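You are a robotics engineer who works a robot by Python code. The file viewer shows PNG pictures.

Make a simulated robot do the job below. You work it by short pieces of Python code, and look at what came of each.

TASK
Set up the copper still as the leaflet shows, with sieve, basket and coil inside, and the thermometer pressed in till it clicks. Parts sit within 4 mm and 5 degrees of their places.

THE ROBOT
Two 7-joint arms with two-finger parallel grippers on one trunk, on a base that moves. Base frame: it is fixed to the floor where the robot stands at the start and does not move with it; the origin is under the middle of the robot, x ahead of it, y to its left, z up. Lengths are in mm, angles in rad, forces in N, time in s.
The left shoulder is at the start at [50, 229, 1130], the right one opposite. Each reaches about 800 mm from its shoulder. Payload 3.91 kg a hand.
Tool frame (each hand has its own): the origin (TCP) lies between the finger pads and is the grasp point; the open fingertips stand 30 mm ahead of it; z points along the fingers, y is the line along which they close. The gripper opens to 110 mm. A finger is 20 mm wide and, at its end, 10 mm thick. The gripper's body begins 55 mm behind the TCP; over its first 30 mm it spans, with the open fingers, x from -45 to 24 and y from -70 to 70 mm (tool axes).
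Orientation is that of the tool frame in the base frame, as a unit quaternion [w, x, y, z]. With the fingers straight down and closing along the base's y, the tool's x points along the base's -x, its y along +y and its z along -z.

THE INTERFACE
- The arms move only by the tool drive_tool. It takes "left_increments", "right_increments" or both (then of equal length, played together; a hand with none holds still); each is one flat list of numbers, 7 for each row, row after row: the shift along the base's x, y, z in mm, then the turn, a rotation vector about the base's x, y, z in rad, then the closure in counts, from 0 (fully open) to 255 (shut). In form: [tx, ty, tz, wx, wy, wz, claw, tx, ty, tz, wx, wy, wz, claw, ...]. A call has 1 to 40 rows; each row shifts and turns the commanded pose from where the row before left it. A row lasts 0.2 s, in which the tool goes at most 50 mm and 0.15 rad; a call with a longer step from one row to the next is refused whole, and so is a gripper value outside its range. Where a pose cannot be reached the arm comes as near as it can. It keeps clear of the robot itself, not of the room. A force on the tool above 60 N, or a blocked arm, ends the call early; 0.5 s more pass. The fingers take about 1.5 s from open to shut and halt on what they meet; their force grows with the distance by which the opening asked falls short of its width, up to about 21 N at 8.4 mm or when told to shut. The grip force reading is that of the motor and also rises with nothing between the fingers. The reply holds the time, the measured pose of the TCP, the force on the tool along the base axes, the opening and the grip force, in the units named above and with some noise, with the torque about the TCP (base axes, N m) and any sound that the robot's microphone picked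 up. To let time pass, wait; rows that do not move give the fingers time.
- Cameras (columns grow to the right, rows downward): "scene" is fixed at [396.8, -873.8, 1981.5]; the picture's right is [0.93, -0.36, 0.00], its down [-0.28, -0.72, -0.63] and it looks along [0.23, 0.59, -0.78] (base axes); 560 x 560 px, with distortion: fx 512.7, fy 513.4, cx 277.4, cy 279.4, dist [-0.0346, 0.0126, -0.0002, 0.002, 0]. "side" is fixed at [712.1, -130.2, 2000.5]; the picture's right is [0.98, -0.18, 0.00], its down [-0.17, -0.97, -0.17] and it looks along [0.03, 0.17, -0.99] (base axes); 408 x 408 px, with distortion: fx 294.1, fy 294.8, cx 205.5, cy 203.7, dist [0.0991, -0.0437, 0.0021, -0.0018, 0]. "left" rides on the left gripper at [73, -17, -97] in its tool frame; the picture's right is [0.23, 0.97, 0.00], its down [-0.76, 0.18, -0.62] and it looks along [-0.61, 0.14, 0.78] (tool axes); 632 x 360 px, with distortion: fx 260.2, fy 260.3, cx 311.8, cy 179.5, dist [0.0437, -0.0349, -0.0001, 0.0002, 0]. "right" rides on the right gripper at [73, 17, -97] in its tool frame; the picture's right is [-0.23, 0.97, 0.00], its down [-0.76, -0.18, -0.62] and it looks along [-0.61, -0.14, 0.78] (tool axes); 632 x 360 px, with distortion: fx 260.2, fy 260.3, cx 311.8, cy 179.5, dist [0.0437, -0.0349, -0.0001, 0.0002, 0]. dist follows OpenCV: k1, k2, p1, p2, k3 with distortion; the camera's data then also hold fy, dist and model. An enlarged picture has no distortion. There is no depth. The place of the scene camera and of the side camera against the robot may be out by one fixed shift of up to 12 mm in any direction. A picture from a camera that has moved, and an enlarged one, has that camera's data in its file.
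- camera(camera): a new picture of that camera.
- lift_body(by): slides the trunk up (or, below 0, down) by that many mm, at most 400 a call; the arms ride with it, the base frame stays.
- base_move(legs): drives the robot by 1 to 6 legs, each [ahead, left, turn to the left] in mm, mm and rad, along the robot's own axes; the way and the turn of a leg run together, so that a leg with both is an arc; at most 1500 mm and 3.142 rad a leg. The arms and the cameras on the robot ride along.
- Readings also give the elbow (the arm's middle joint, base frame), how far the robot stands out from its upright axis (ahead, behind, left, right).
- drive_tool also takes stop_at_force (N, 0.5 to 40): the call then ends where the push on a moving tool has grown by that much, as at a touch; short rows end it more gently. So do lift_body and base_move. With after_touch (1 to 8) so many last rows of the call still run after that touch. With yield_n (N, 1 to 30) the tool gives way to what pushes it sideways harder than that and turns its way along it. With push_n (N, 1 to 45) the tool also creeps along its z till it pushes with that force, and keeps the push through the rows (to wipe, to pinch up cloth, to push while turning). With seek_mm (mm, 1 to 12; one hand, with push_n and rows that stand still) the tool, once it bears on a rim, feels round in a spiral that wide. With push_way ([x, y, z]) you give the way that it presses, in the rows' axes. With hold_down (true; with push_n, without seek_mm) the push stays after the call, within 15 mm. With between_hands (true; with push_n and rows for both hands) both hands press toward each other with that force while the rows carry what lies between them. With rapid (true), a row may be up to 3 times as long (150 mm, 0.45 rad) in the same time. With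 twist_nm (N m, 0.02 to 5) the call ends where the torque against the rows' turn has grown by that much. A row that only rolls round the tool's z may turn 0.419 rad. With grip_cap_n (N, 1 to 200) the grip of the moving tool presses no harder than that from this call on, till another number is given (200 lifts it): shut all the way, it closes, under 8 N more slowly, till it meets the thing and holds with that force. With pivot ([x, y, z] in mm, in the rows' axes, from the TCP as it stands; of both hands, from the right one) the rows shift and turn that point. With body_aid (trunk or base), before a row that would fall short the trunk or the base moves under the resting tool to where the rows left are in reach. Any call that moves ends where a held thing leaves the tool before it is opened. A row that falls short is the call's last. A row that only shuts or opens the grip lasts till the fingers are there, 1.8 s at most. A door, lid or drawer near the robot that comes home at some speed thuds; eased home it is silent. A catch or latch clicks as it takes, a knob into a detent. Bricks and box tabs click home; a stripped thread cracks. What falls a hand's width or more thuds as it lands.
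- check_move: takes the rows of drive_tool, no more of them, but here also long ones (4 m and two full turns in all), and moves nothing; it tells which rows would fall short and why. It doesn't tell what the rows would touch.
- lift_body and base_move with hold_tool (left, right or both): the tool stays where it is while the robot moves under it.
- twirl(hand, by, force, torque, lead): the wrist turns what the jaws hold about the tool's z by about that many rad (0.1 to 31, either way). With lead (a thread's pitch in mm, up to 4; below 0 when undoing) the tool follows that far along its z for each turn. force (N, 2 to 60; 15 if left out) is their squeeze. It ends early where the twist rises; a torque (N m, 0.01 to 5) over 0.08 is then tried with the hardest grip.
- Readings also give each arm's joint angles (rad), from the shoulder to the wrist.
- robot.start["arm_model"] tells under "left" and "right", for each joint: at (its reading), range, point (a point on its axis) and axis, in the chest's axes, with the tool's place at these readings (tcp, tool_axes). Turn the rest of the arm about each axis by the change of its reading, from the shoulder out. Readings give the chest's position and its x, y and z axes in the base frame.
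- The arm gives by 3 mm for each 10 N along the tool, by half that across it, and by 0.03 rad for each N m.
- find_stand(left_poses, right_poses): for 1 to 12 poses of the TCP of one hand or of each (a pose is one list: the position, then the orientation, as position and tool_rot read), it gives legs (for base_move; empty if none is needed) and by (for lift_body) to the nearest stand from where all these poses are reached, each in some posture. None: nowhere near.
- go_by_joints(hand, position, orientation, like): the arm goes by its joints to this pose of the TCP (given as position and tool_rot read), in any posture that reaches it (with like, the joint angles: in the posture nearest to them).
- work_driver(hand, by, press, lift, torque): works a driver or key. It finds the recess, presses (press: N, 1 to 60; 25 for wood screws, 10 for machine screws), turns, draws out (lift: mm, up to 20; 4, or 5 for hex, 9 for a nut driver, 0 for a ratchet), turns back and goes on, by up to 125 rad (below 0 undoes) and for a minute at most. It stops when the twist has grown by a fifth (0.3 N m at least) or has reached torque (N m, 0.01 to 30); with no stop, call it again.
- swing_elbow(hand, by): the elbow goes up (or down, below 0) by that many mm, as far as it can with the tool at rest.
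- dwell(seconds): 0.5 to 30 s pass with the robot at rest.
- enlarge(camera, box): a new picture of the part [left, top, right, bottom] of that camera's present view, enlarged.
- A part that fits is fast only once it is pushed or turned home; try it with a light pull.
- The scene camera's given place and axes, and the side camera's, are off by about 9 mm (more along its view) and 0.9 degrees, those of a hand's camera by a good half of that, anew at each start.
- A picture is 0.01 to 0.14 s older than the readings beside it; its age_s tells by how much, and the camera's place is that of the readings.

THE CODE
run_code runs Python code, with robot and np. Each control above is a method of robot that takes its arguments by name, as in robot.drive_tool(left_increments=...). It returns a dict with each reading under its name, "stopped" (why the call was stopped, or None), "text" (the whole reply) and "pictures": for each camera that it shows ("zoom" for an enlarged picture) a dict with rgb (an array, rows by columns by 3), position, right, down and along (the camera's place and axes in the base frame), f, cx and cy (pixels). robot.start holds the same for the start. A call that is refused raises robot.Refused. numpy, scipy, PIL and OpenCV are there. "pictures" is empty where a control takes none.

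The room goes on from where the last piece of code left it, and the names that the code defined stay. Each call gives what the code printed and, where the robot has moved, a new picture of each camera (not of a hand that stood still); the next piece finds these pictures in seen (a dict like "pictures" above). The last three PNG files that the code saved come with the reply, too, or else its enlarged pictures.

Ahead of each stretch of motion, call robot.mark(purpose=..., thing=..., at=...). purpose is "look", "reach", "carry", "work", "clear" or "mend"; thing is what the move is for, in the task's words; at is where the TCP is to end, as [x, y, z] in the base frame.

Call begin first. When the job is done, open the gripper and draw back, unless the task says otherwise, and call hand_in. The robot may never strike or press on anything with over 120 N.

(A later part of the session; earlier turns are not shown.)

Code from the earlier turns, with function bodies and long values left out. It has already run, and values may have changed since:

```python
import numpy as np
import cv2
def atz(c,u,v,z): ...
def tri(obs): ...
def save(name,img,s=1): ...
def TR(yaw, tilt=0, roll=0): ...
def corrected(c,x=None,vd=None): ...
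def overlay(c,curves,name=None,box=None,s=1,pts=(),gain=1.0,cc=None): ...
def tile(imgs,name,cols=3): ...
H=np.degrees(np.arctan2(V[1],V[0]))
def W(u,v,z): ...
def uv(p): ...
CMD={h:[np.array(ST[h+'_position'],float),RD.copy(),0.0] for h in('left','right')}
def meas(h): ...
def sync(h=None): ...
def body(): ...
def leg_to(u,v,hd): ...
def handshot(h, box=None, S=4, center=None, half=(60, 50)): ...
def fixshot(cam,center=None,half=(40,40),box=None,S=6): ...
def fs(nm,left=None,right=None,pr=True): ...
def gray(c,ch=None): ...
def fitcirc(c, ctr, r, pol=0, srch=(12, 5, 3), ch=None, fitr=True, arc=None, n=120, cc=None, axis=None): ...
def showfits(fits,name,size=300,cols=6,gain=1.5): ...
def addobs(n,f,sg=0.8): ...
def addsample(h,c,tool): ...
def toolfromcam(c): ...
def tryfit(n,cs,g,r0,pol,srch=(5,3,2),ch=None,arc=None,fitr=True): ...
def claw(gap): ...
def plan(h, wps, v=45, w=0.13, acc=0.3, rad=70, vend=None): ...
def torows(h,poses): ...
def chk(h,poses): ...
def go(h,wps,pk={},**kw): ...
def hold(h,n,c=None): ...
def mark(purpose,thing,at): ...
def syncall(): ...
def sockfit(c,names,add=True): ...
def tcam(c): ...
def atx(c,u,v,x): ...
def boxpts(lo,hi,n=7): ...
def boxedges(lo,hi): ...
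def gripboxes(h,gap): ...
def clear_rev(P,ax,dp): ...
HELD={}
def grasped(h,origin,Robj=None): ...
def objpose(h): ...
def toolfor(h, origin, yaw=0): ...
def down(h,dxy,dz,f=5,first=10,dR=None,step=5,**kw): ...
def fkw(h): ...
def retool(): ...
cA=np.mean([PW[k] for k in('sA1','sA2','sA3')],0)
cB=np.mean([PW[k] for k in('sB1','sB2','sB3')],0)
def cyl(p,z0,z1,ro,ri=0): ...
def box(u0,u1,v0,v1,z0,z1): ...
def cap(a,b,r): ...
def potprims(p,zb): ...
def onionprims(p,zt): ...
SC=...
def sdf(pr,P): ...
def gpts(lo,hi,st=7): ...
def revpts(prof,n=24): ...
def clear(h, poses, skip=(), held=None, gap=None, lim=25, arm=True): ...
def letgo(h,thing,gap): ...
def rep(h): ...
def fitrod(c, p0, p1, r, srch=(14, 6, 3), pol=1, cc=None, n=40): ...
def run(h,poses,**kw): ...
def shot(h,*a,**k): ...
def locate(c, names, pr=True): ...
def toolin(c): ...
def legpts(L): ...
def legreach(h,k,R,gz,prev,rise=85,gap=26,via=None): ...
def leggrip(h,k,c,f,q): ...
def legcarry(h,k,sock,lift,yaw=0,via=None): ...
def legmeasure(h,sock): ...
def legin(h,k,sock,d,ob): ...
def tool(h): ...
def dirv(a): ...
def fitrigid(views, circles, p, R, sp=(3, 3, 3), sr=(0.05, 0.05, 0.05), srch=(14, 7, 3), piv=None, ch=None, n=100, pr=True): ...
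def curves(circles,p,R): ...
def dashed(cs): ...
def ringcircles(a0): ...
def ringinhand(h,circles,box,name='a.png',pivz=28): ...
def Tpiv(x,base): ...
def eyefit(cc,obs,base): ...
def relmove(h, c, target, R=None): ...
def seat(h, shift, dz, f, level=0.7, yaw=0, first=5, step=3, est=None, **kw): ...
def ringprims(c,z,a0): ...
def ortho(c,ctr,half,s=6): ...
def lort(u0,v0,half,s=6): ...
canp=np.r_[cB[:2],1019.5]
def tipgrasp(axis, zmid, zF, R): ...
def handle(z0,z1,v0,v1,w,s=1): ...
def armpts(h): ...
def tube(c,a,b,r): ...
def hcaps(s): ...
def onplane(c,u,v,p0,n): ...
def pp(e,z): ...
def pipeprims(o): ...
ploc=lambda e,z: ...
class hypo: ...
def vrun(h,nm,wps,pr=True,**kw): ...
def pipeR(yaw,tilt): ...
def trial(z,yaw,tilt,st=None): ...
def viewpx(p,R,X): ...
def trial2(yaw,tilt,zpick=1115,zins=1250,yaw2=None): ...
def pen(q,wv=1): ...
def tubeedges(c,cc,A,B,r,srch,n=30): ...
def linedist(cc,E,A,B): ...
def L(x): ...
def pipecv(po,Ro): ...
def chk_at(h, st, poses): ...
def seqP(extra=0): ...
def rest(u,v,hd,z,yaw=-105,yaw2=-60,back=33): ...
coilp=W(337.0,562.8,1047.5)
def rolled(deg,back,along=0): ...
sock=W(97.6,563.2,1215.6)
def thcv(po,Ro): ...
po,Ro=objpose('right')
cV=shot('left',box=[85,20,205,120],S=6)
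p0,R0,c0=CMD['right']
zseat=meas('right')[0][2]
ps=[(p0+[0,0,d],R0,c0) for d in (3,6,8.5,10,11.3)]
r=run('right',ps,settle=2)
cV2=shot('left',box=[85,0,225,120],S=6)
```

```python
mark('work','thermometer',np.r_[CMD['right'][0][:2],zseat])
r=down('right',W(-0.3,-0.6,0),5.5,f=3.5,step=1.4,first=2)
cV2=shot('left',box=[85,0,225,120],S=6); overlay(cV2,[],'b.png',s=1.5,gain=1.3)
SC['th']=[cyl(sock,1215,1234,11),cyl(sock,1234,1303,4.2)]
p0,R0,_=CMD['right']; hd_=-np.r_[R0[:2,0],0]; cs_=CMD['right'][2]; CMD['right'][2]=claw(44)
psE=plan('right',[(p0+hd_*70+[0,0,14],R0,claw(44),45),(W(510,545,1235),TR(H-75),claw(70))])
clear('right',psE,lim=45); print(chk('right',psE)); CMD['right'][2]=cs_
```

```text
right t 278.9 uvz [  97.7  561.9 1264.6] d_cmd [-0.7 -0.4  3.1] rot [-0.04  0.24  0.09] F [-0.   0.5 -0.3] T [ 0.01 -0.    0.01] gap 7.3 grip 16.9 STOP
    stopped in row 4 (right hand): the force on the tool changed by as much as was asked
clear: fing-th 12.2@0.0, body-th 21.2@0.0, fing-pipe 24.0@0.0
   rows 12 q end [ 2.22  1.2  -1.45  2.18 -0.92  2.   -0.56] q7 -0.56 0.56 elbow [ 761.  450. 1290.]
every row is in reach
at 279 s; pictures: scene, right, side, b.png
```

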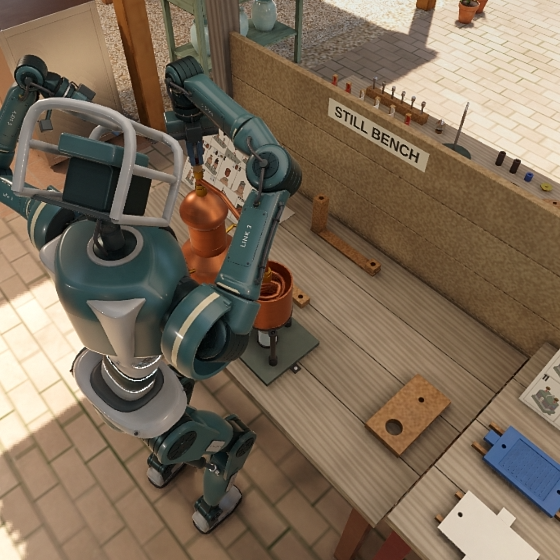

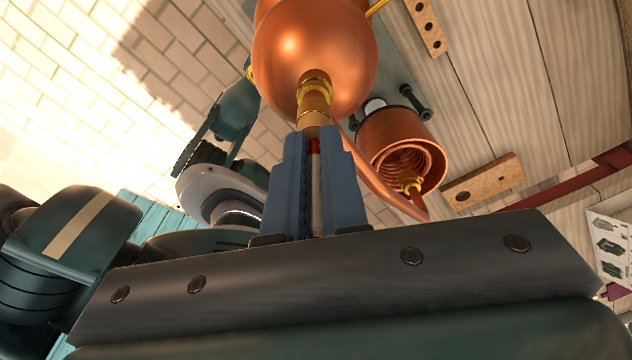

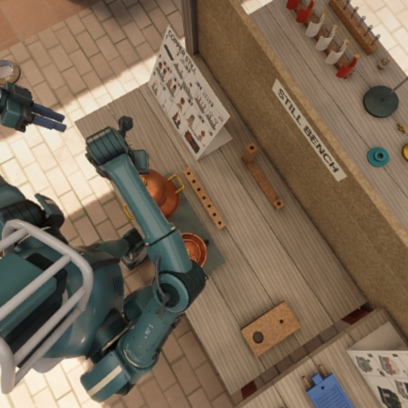

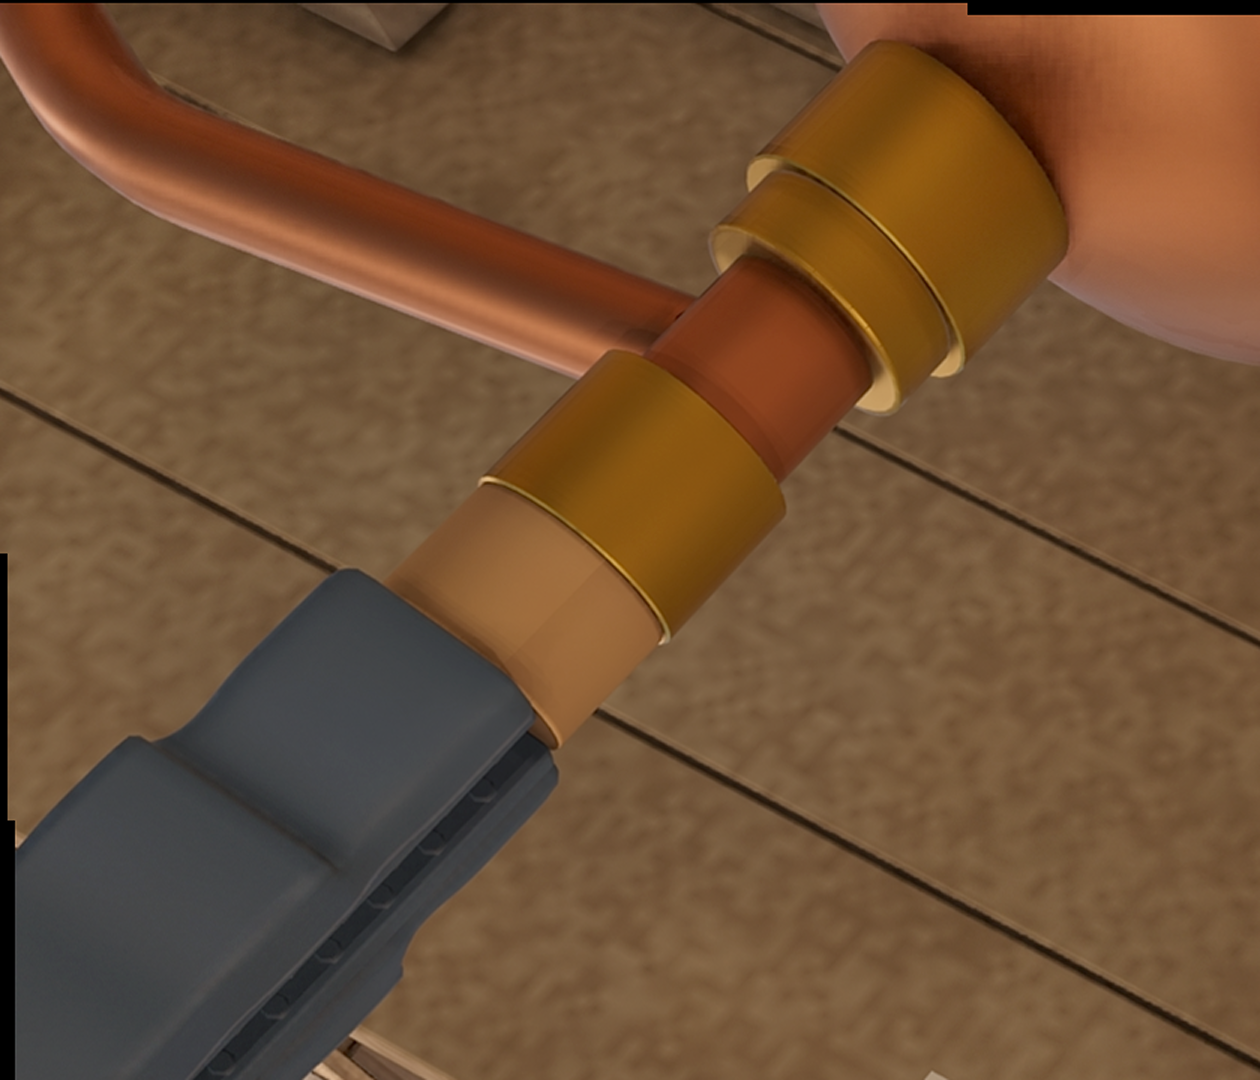

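```python
CMD['right'][2]=claw(44)
psE=plan('right',[(p0+hd_*70+[0,0,14],R0,claw(44),45),(W(400,560,1250),None,None,80),(W(540,580,1170),TR(H-80),0)])
clear('right',psE,lim=60); t=chk('right',psE); print(t); CMD['right'][2]=cs_
if t.startswith('every'):
    mark('clear','thermometer',psE[-1][0]); HELD.pop('right',None)
    r=run('right',hold('right',1,claw(44))+psE); body()
    sZ=fixshot('scene',center=[sock+[0,0,95],W(-20,470,750),W(460,470,750),W(460,660,750)],half=(10,12)); tZ=fixshot('side',center=[sock+[0,0,95],W(-20,470,750),W(460,470,750),W(460,660,750),W(-20,690,750)],half=(10,10))
    save('a.png',sZ['rgb']); save('b.png',cv2.resize(tZ['rgb'],None,fx=1.4,fy=1.4,interpolation=cv2.INTER_CUBIC))
    cV3=shot('left',box=[40,0,260,170],S=5); save('c.png',cV3['rgb'])
```

```text
clear: fing-th 12.3@0.0, body-th 21.3@0.0, fing-pipe 24.0@0.0
   rows 13 q end [ 1.92  1.33 -1.38  2.2  -1.17  1.94 -0.65] q7 -0.65 0.56 elbow [ 777.  436. 1245.]
every row is in reach
right t 282.6 uvz [ 540.6  578.1 1168.5] d_cmd [ 0.6 -1.9 -1.5] rot [-0.04  0.41 -0.17] F [ 0.9  0.2 -0.3] T [-0.01 -0.03  0.02] gap 108.1 grip 0.1 
base uv [272.9 231.1] hd 7.6 chest z 1210.3 elbows [-260.  183. 1172.] [ 778.  432. 1242.] qL [2.543, 1.773, -1.557, 2.129, -0.976, 1.728, -2.669] qR [1.902, 1.344, -1.367, 2.215, -1.171, 1.93, -0.656]
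at 283 s; pictures: scene, right, side, a.png, b.png, c.png
```

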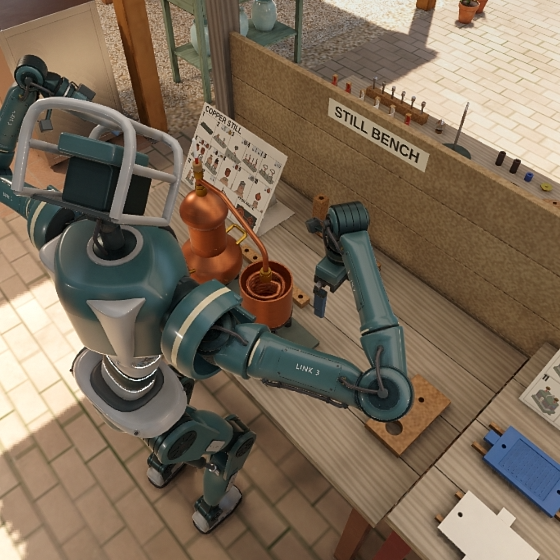

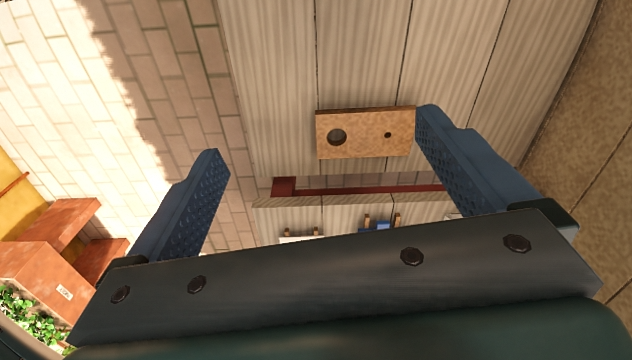

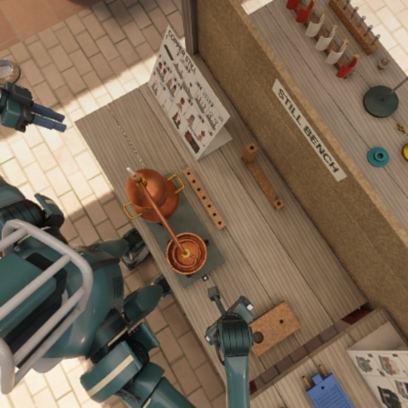

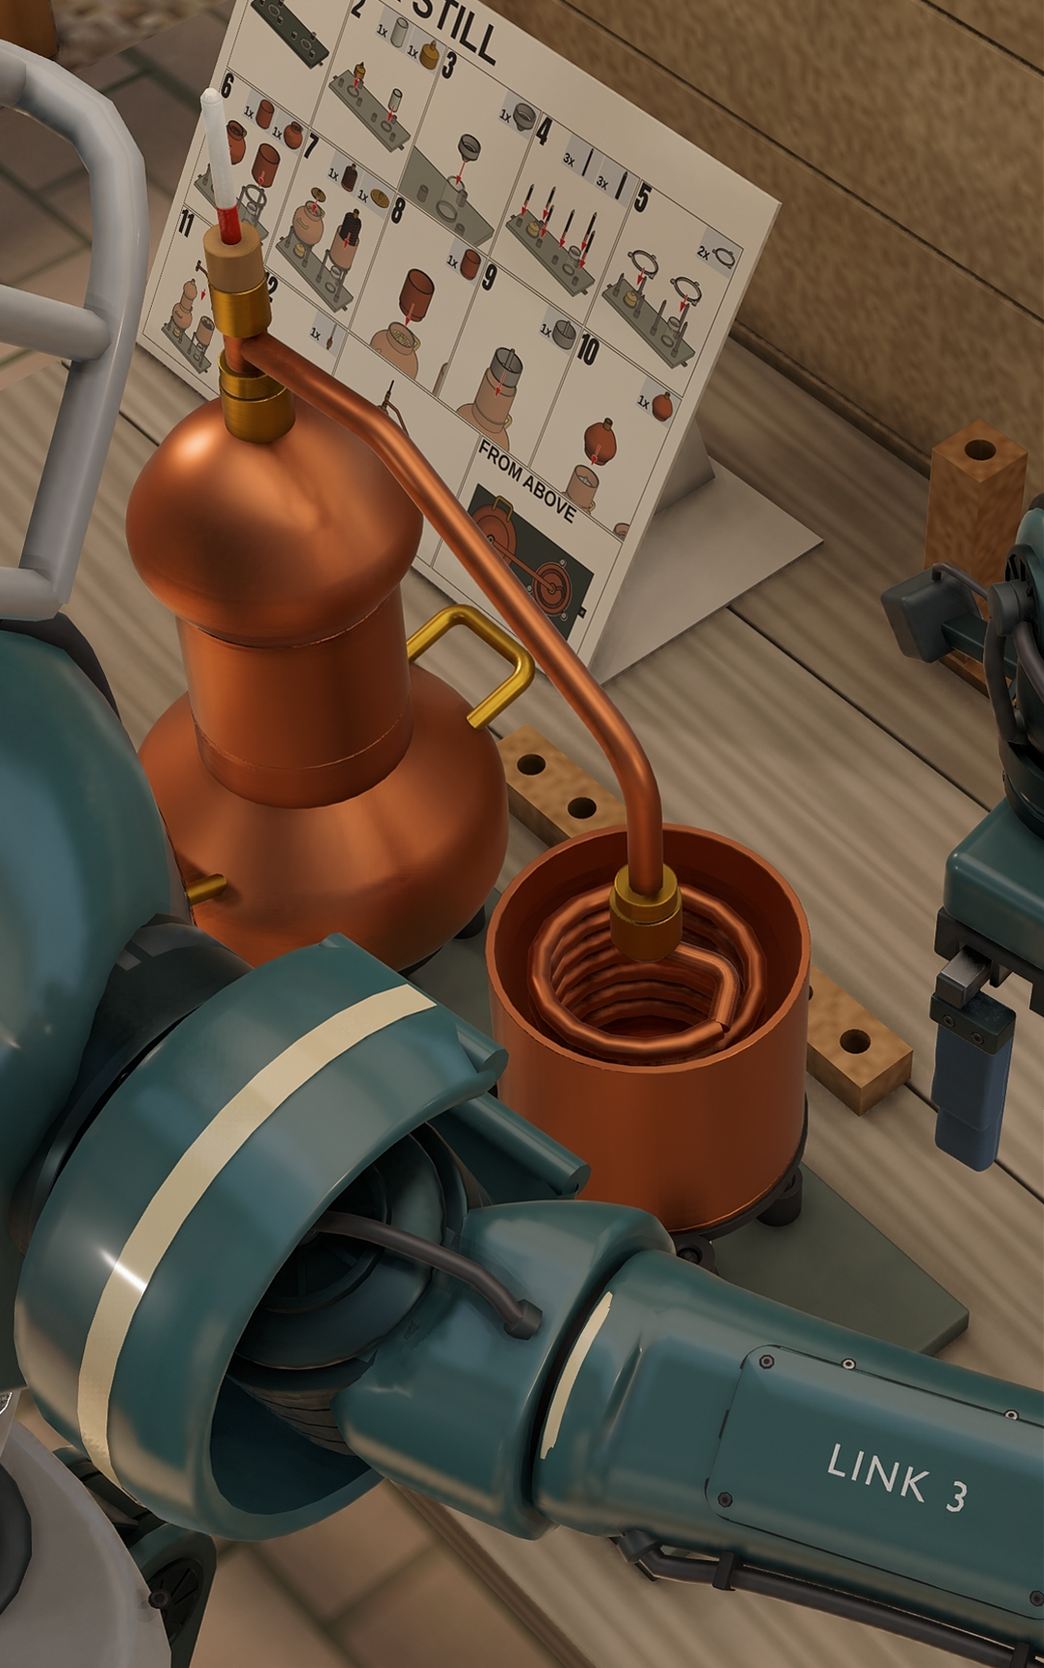

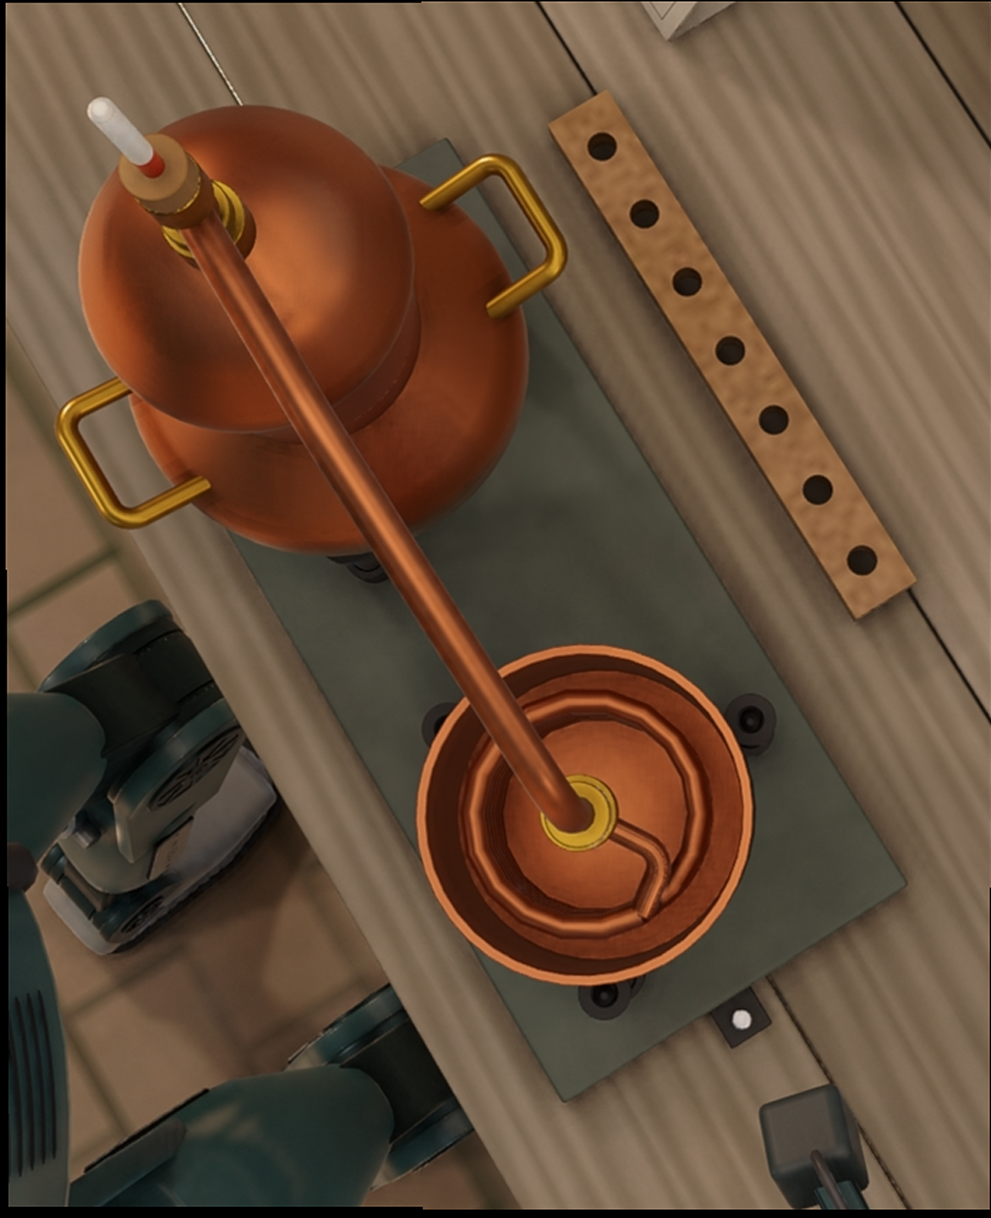

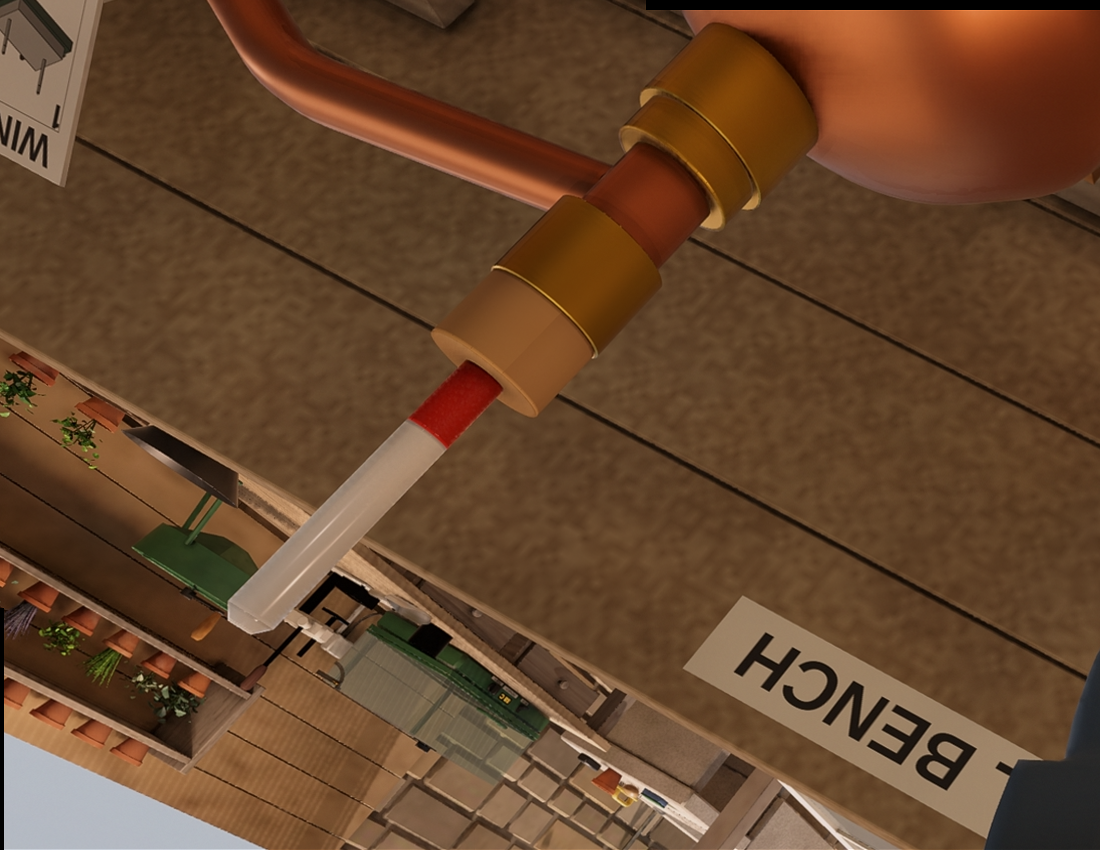

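```python
print('A',uv(cA)[:2].round(1),'B',uv(cB)[:2].round(1))
for nm,p_,r_,arc in (('cork top',sock+[0,0,18],10.9,None),('can rim',canp,65.6,[(-100,100)]),('pot neck',np.r_[cA[:2],957.3],49.4,[(-50,50)])):
    for cn,c in (('scene',sZ),('side',tZ)):
        f=fitcirc(c,p_,r_,srch=(4,2),arc=arc,fitr=False); print(nm,cn,uv(f['P']).round(1),round(f['inl'],2))
tip,e=tri([(corrected(sZ),211,94),(corrected(tZ),98/1.4,108/1.4)]); print('tip',uv(tip).round(1),e)
ct=corrected(tZ); h1=atz(ct,497/1.4,160/1.4,943); h2=atz(ct,560/1.4,262/1.4,943); h3=atz(ct,62/1.4,420/1.4,943); h4=atz(ct,125/1.4,523/1.4,943); d=uv(h1+h2-h3-h4); print('pot yaw',np.degrees(np.arctan2(-d[0],d[1])).round(1))
d=uv(atz(ct,643/1.4,915/1.4,1020))-uv(coilp); print('helix end angle',np.degrees(np.arctan2(d[1],d[0])).round(1))
a=robot.start['pictures']; n1=robot.camera(camera='side')['pictures']['side']['rgb']; n2=robot.camera(camera='scene')['pictures']['scene']['rgb']
up=lambda x,s:cv2.resize(np.array(x),None,fx=s,fy=s,interpolation=cv2.INTER_CUBIC)
tile([up(a['side']['rgb'],2.3),up(n1,2.3)],'a.png',2); tile([up(a['scene']['rgb'],1.7),up(n2,1.7)],'b.png',2)
cLf=shot('left',box=[350,10,430,70],S=6); tile([up(np.rot90(cLf['rgb'],2).copy(),1.6),ortho(tZ,coilp-[0,0,27],85,4)],'c.png',2)
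```

```text
A [ 97.3 562.6] B [337.5 562.7]
cork top scene [  97.3  562.5 1233.6] 0.66
cork top side [  97.9  561.8 1233.6] 0.88
can rim scene [ 338.   563.  1019.5] 0.86
can rim side [ 337.5  562.9 1019.5] 1.0
pot neck scene [ 98.2 562.6 957.3] 1.0
pot neck side [ 97.  563.2 957.3] 0.79
tip [  98.9  561.8 1301.6] [0.6, 0.6]
pot yaw 0.2
helix end angle -0.8
at 283 s; pictures: a.png, b.png
```

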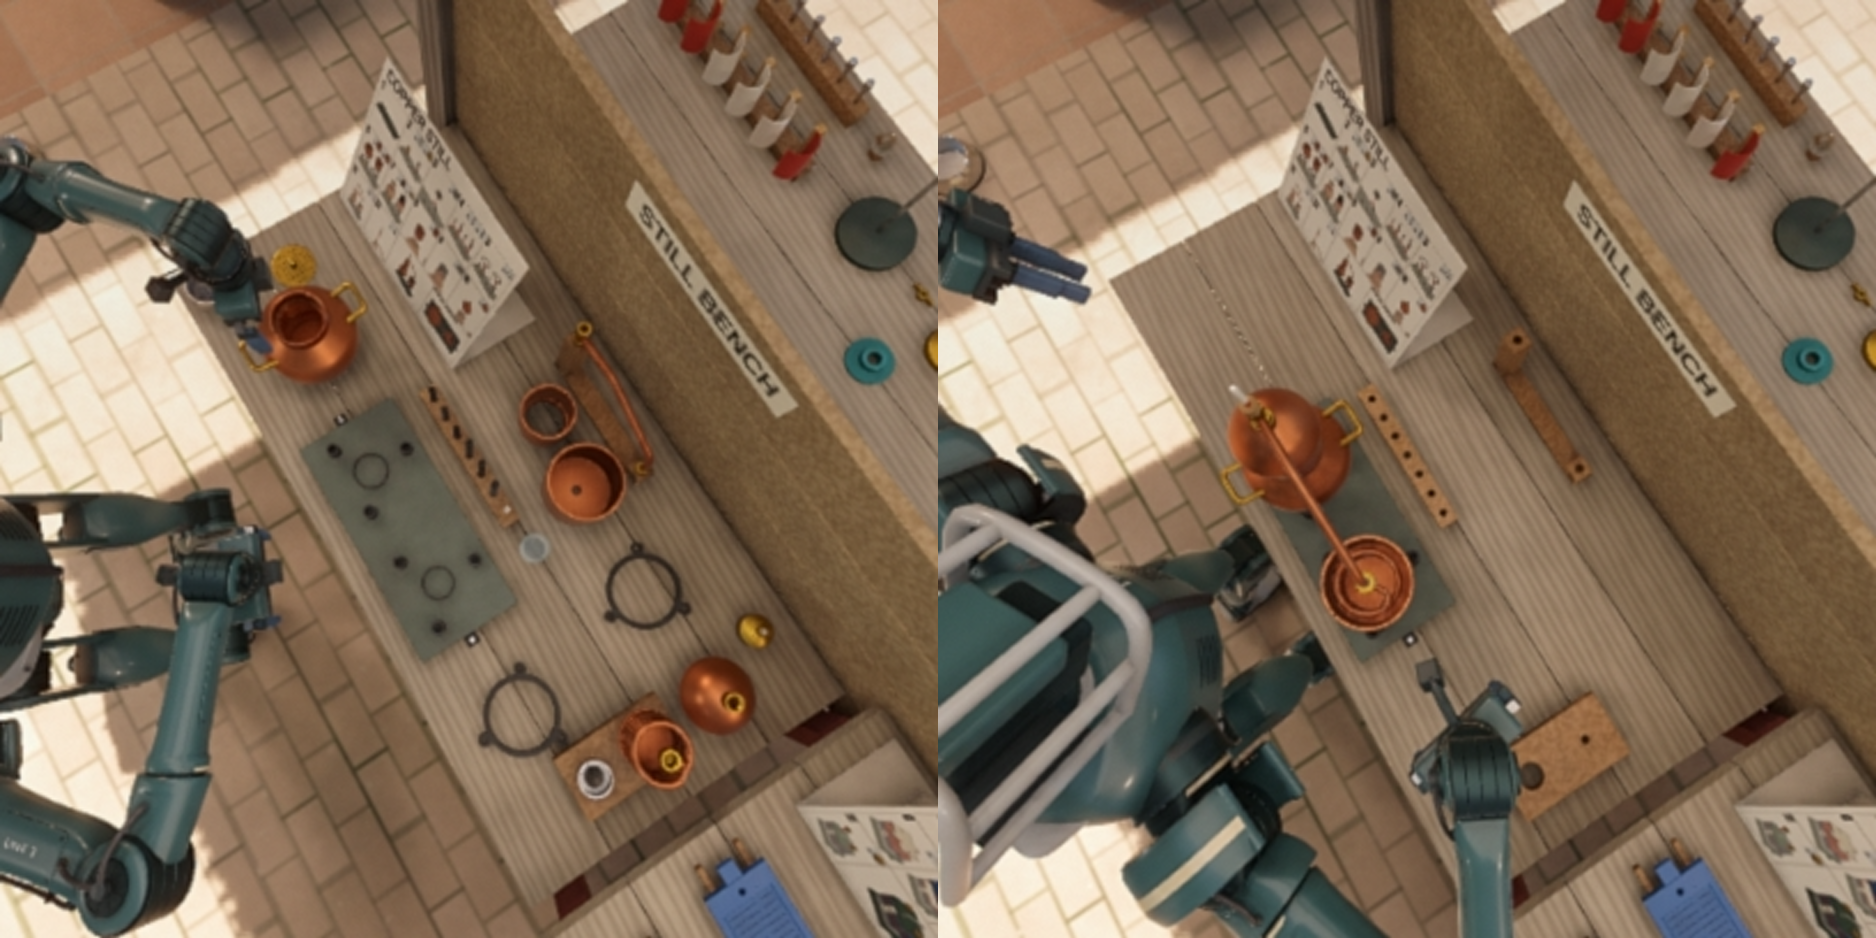

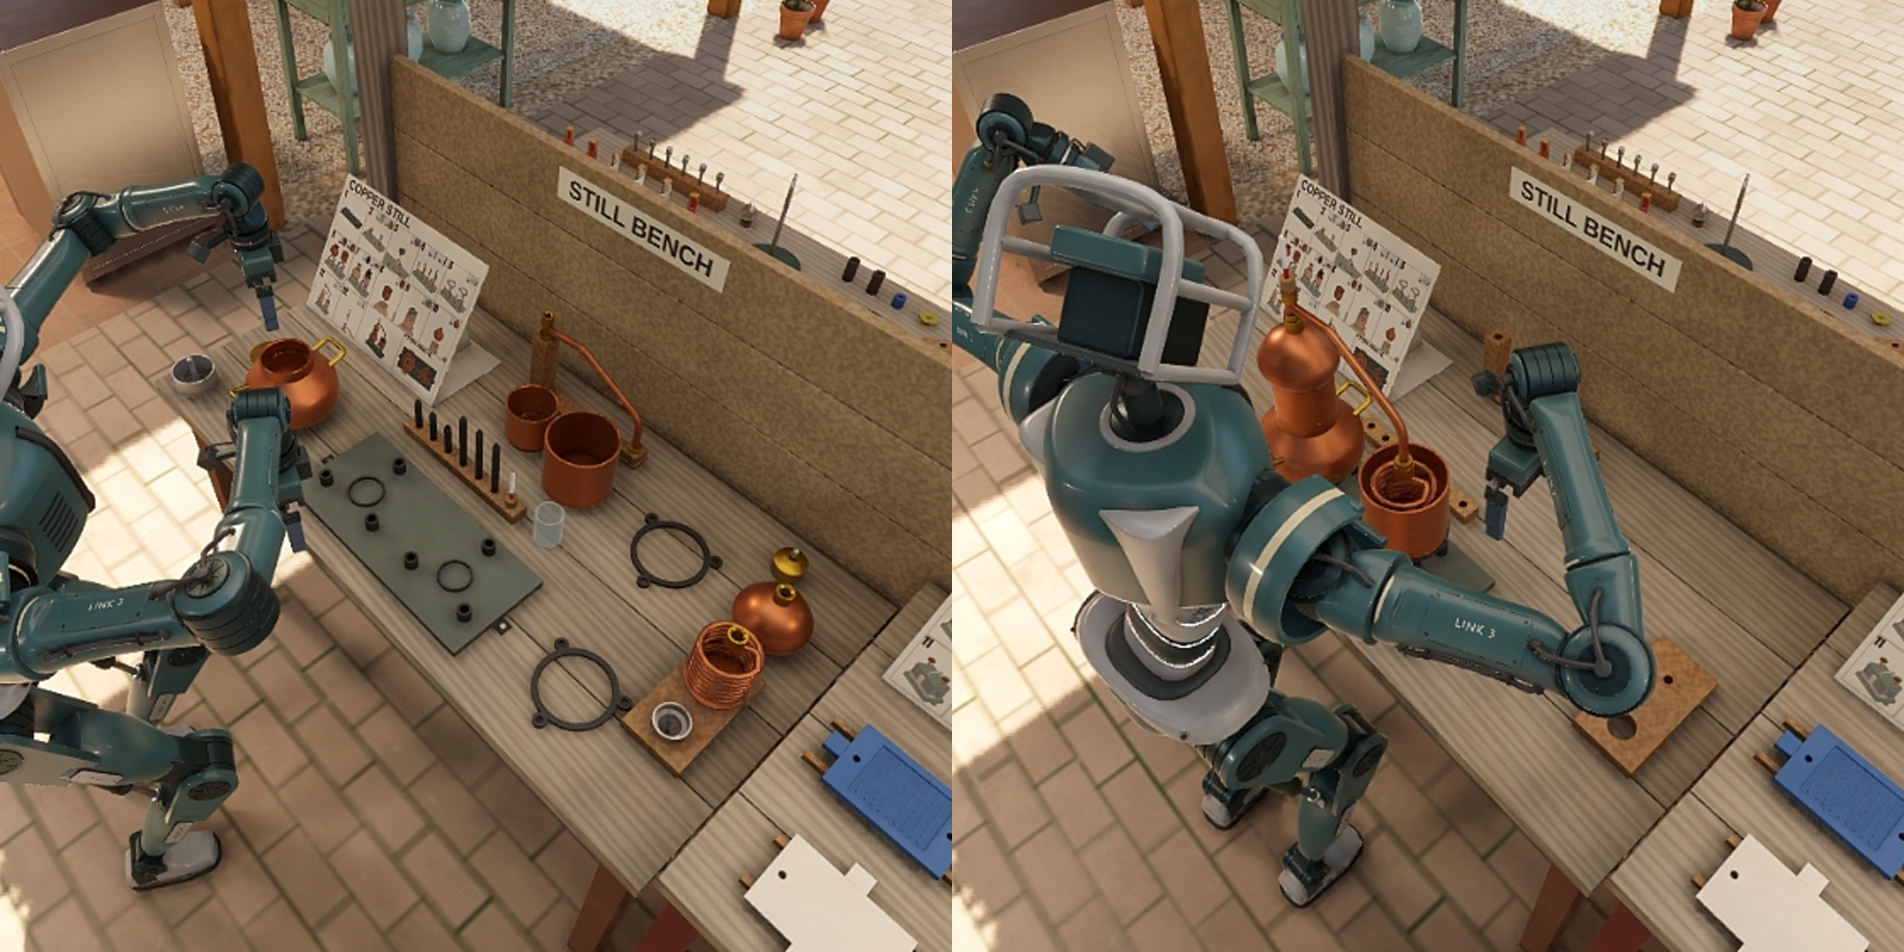

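Request:
hand_in()

```text
Handed in.
```

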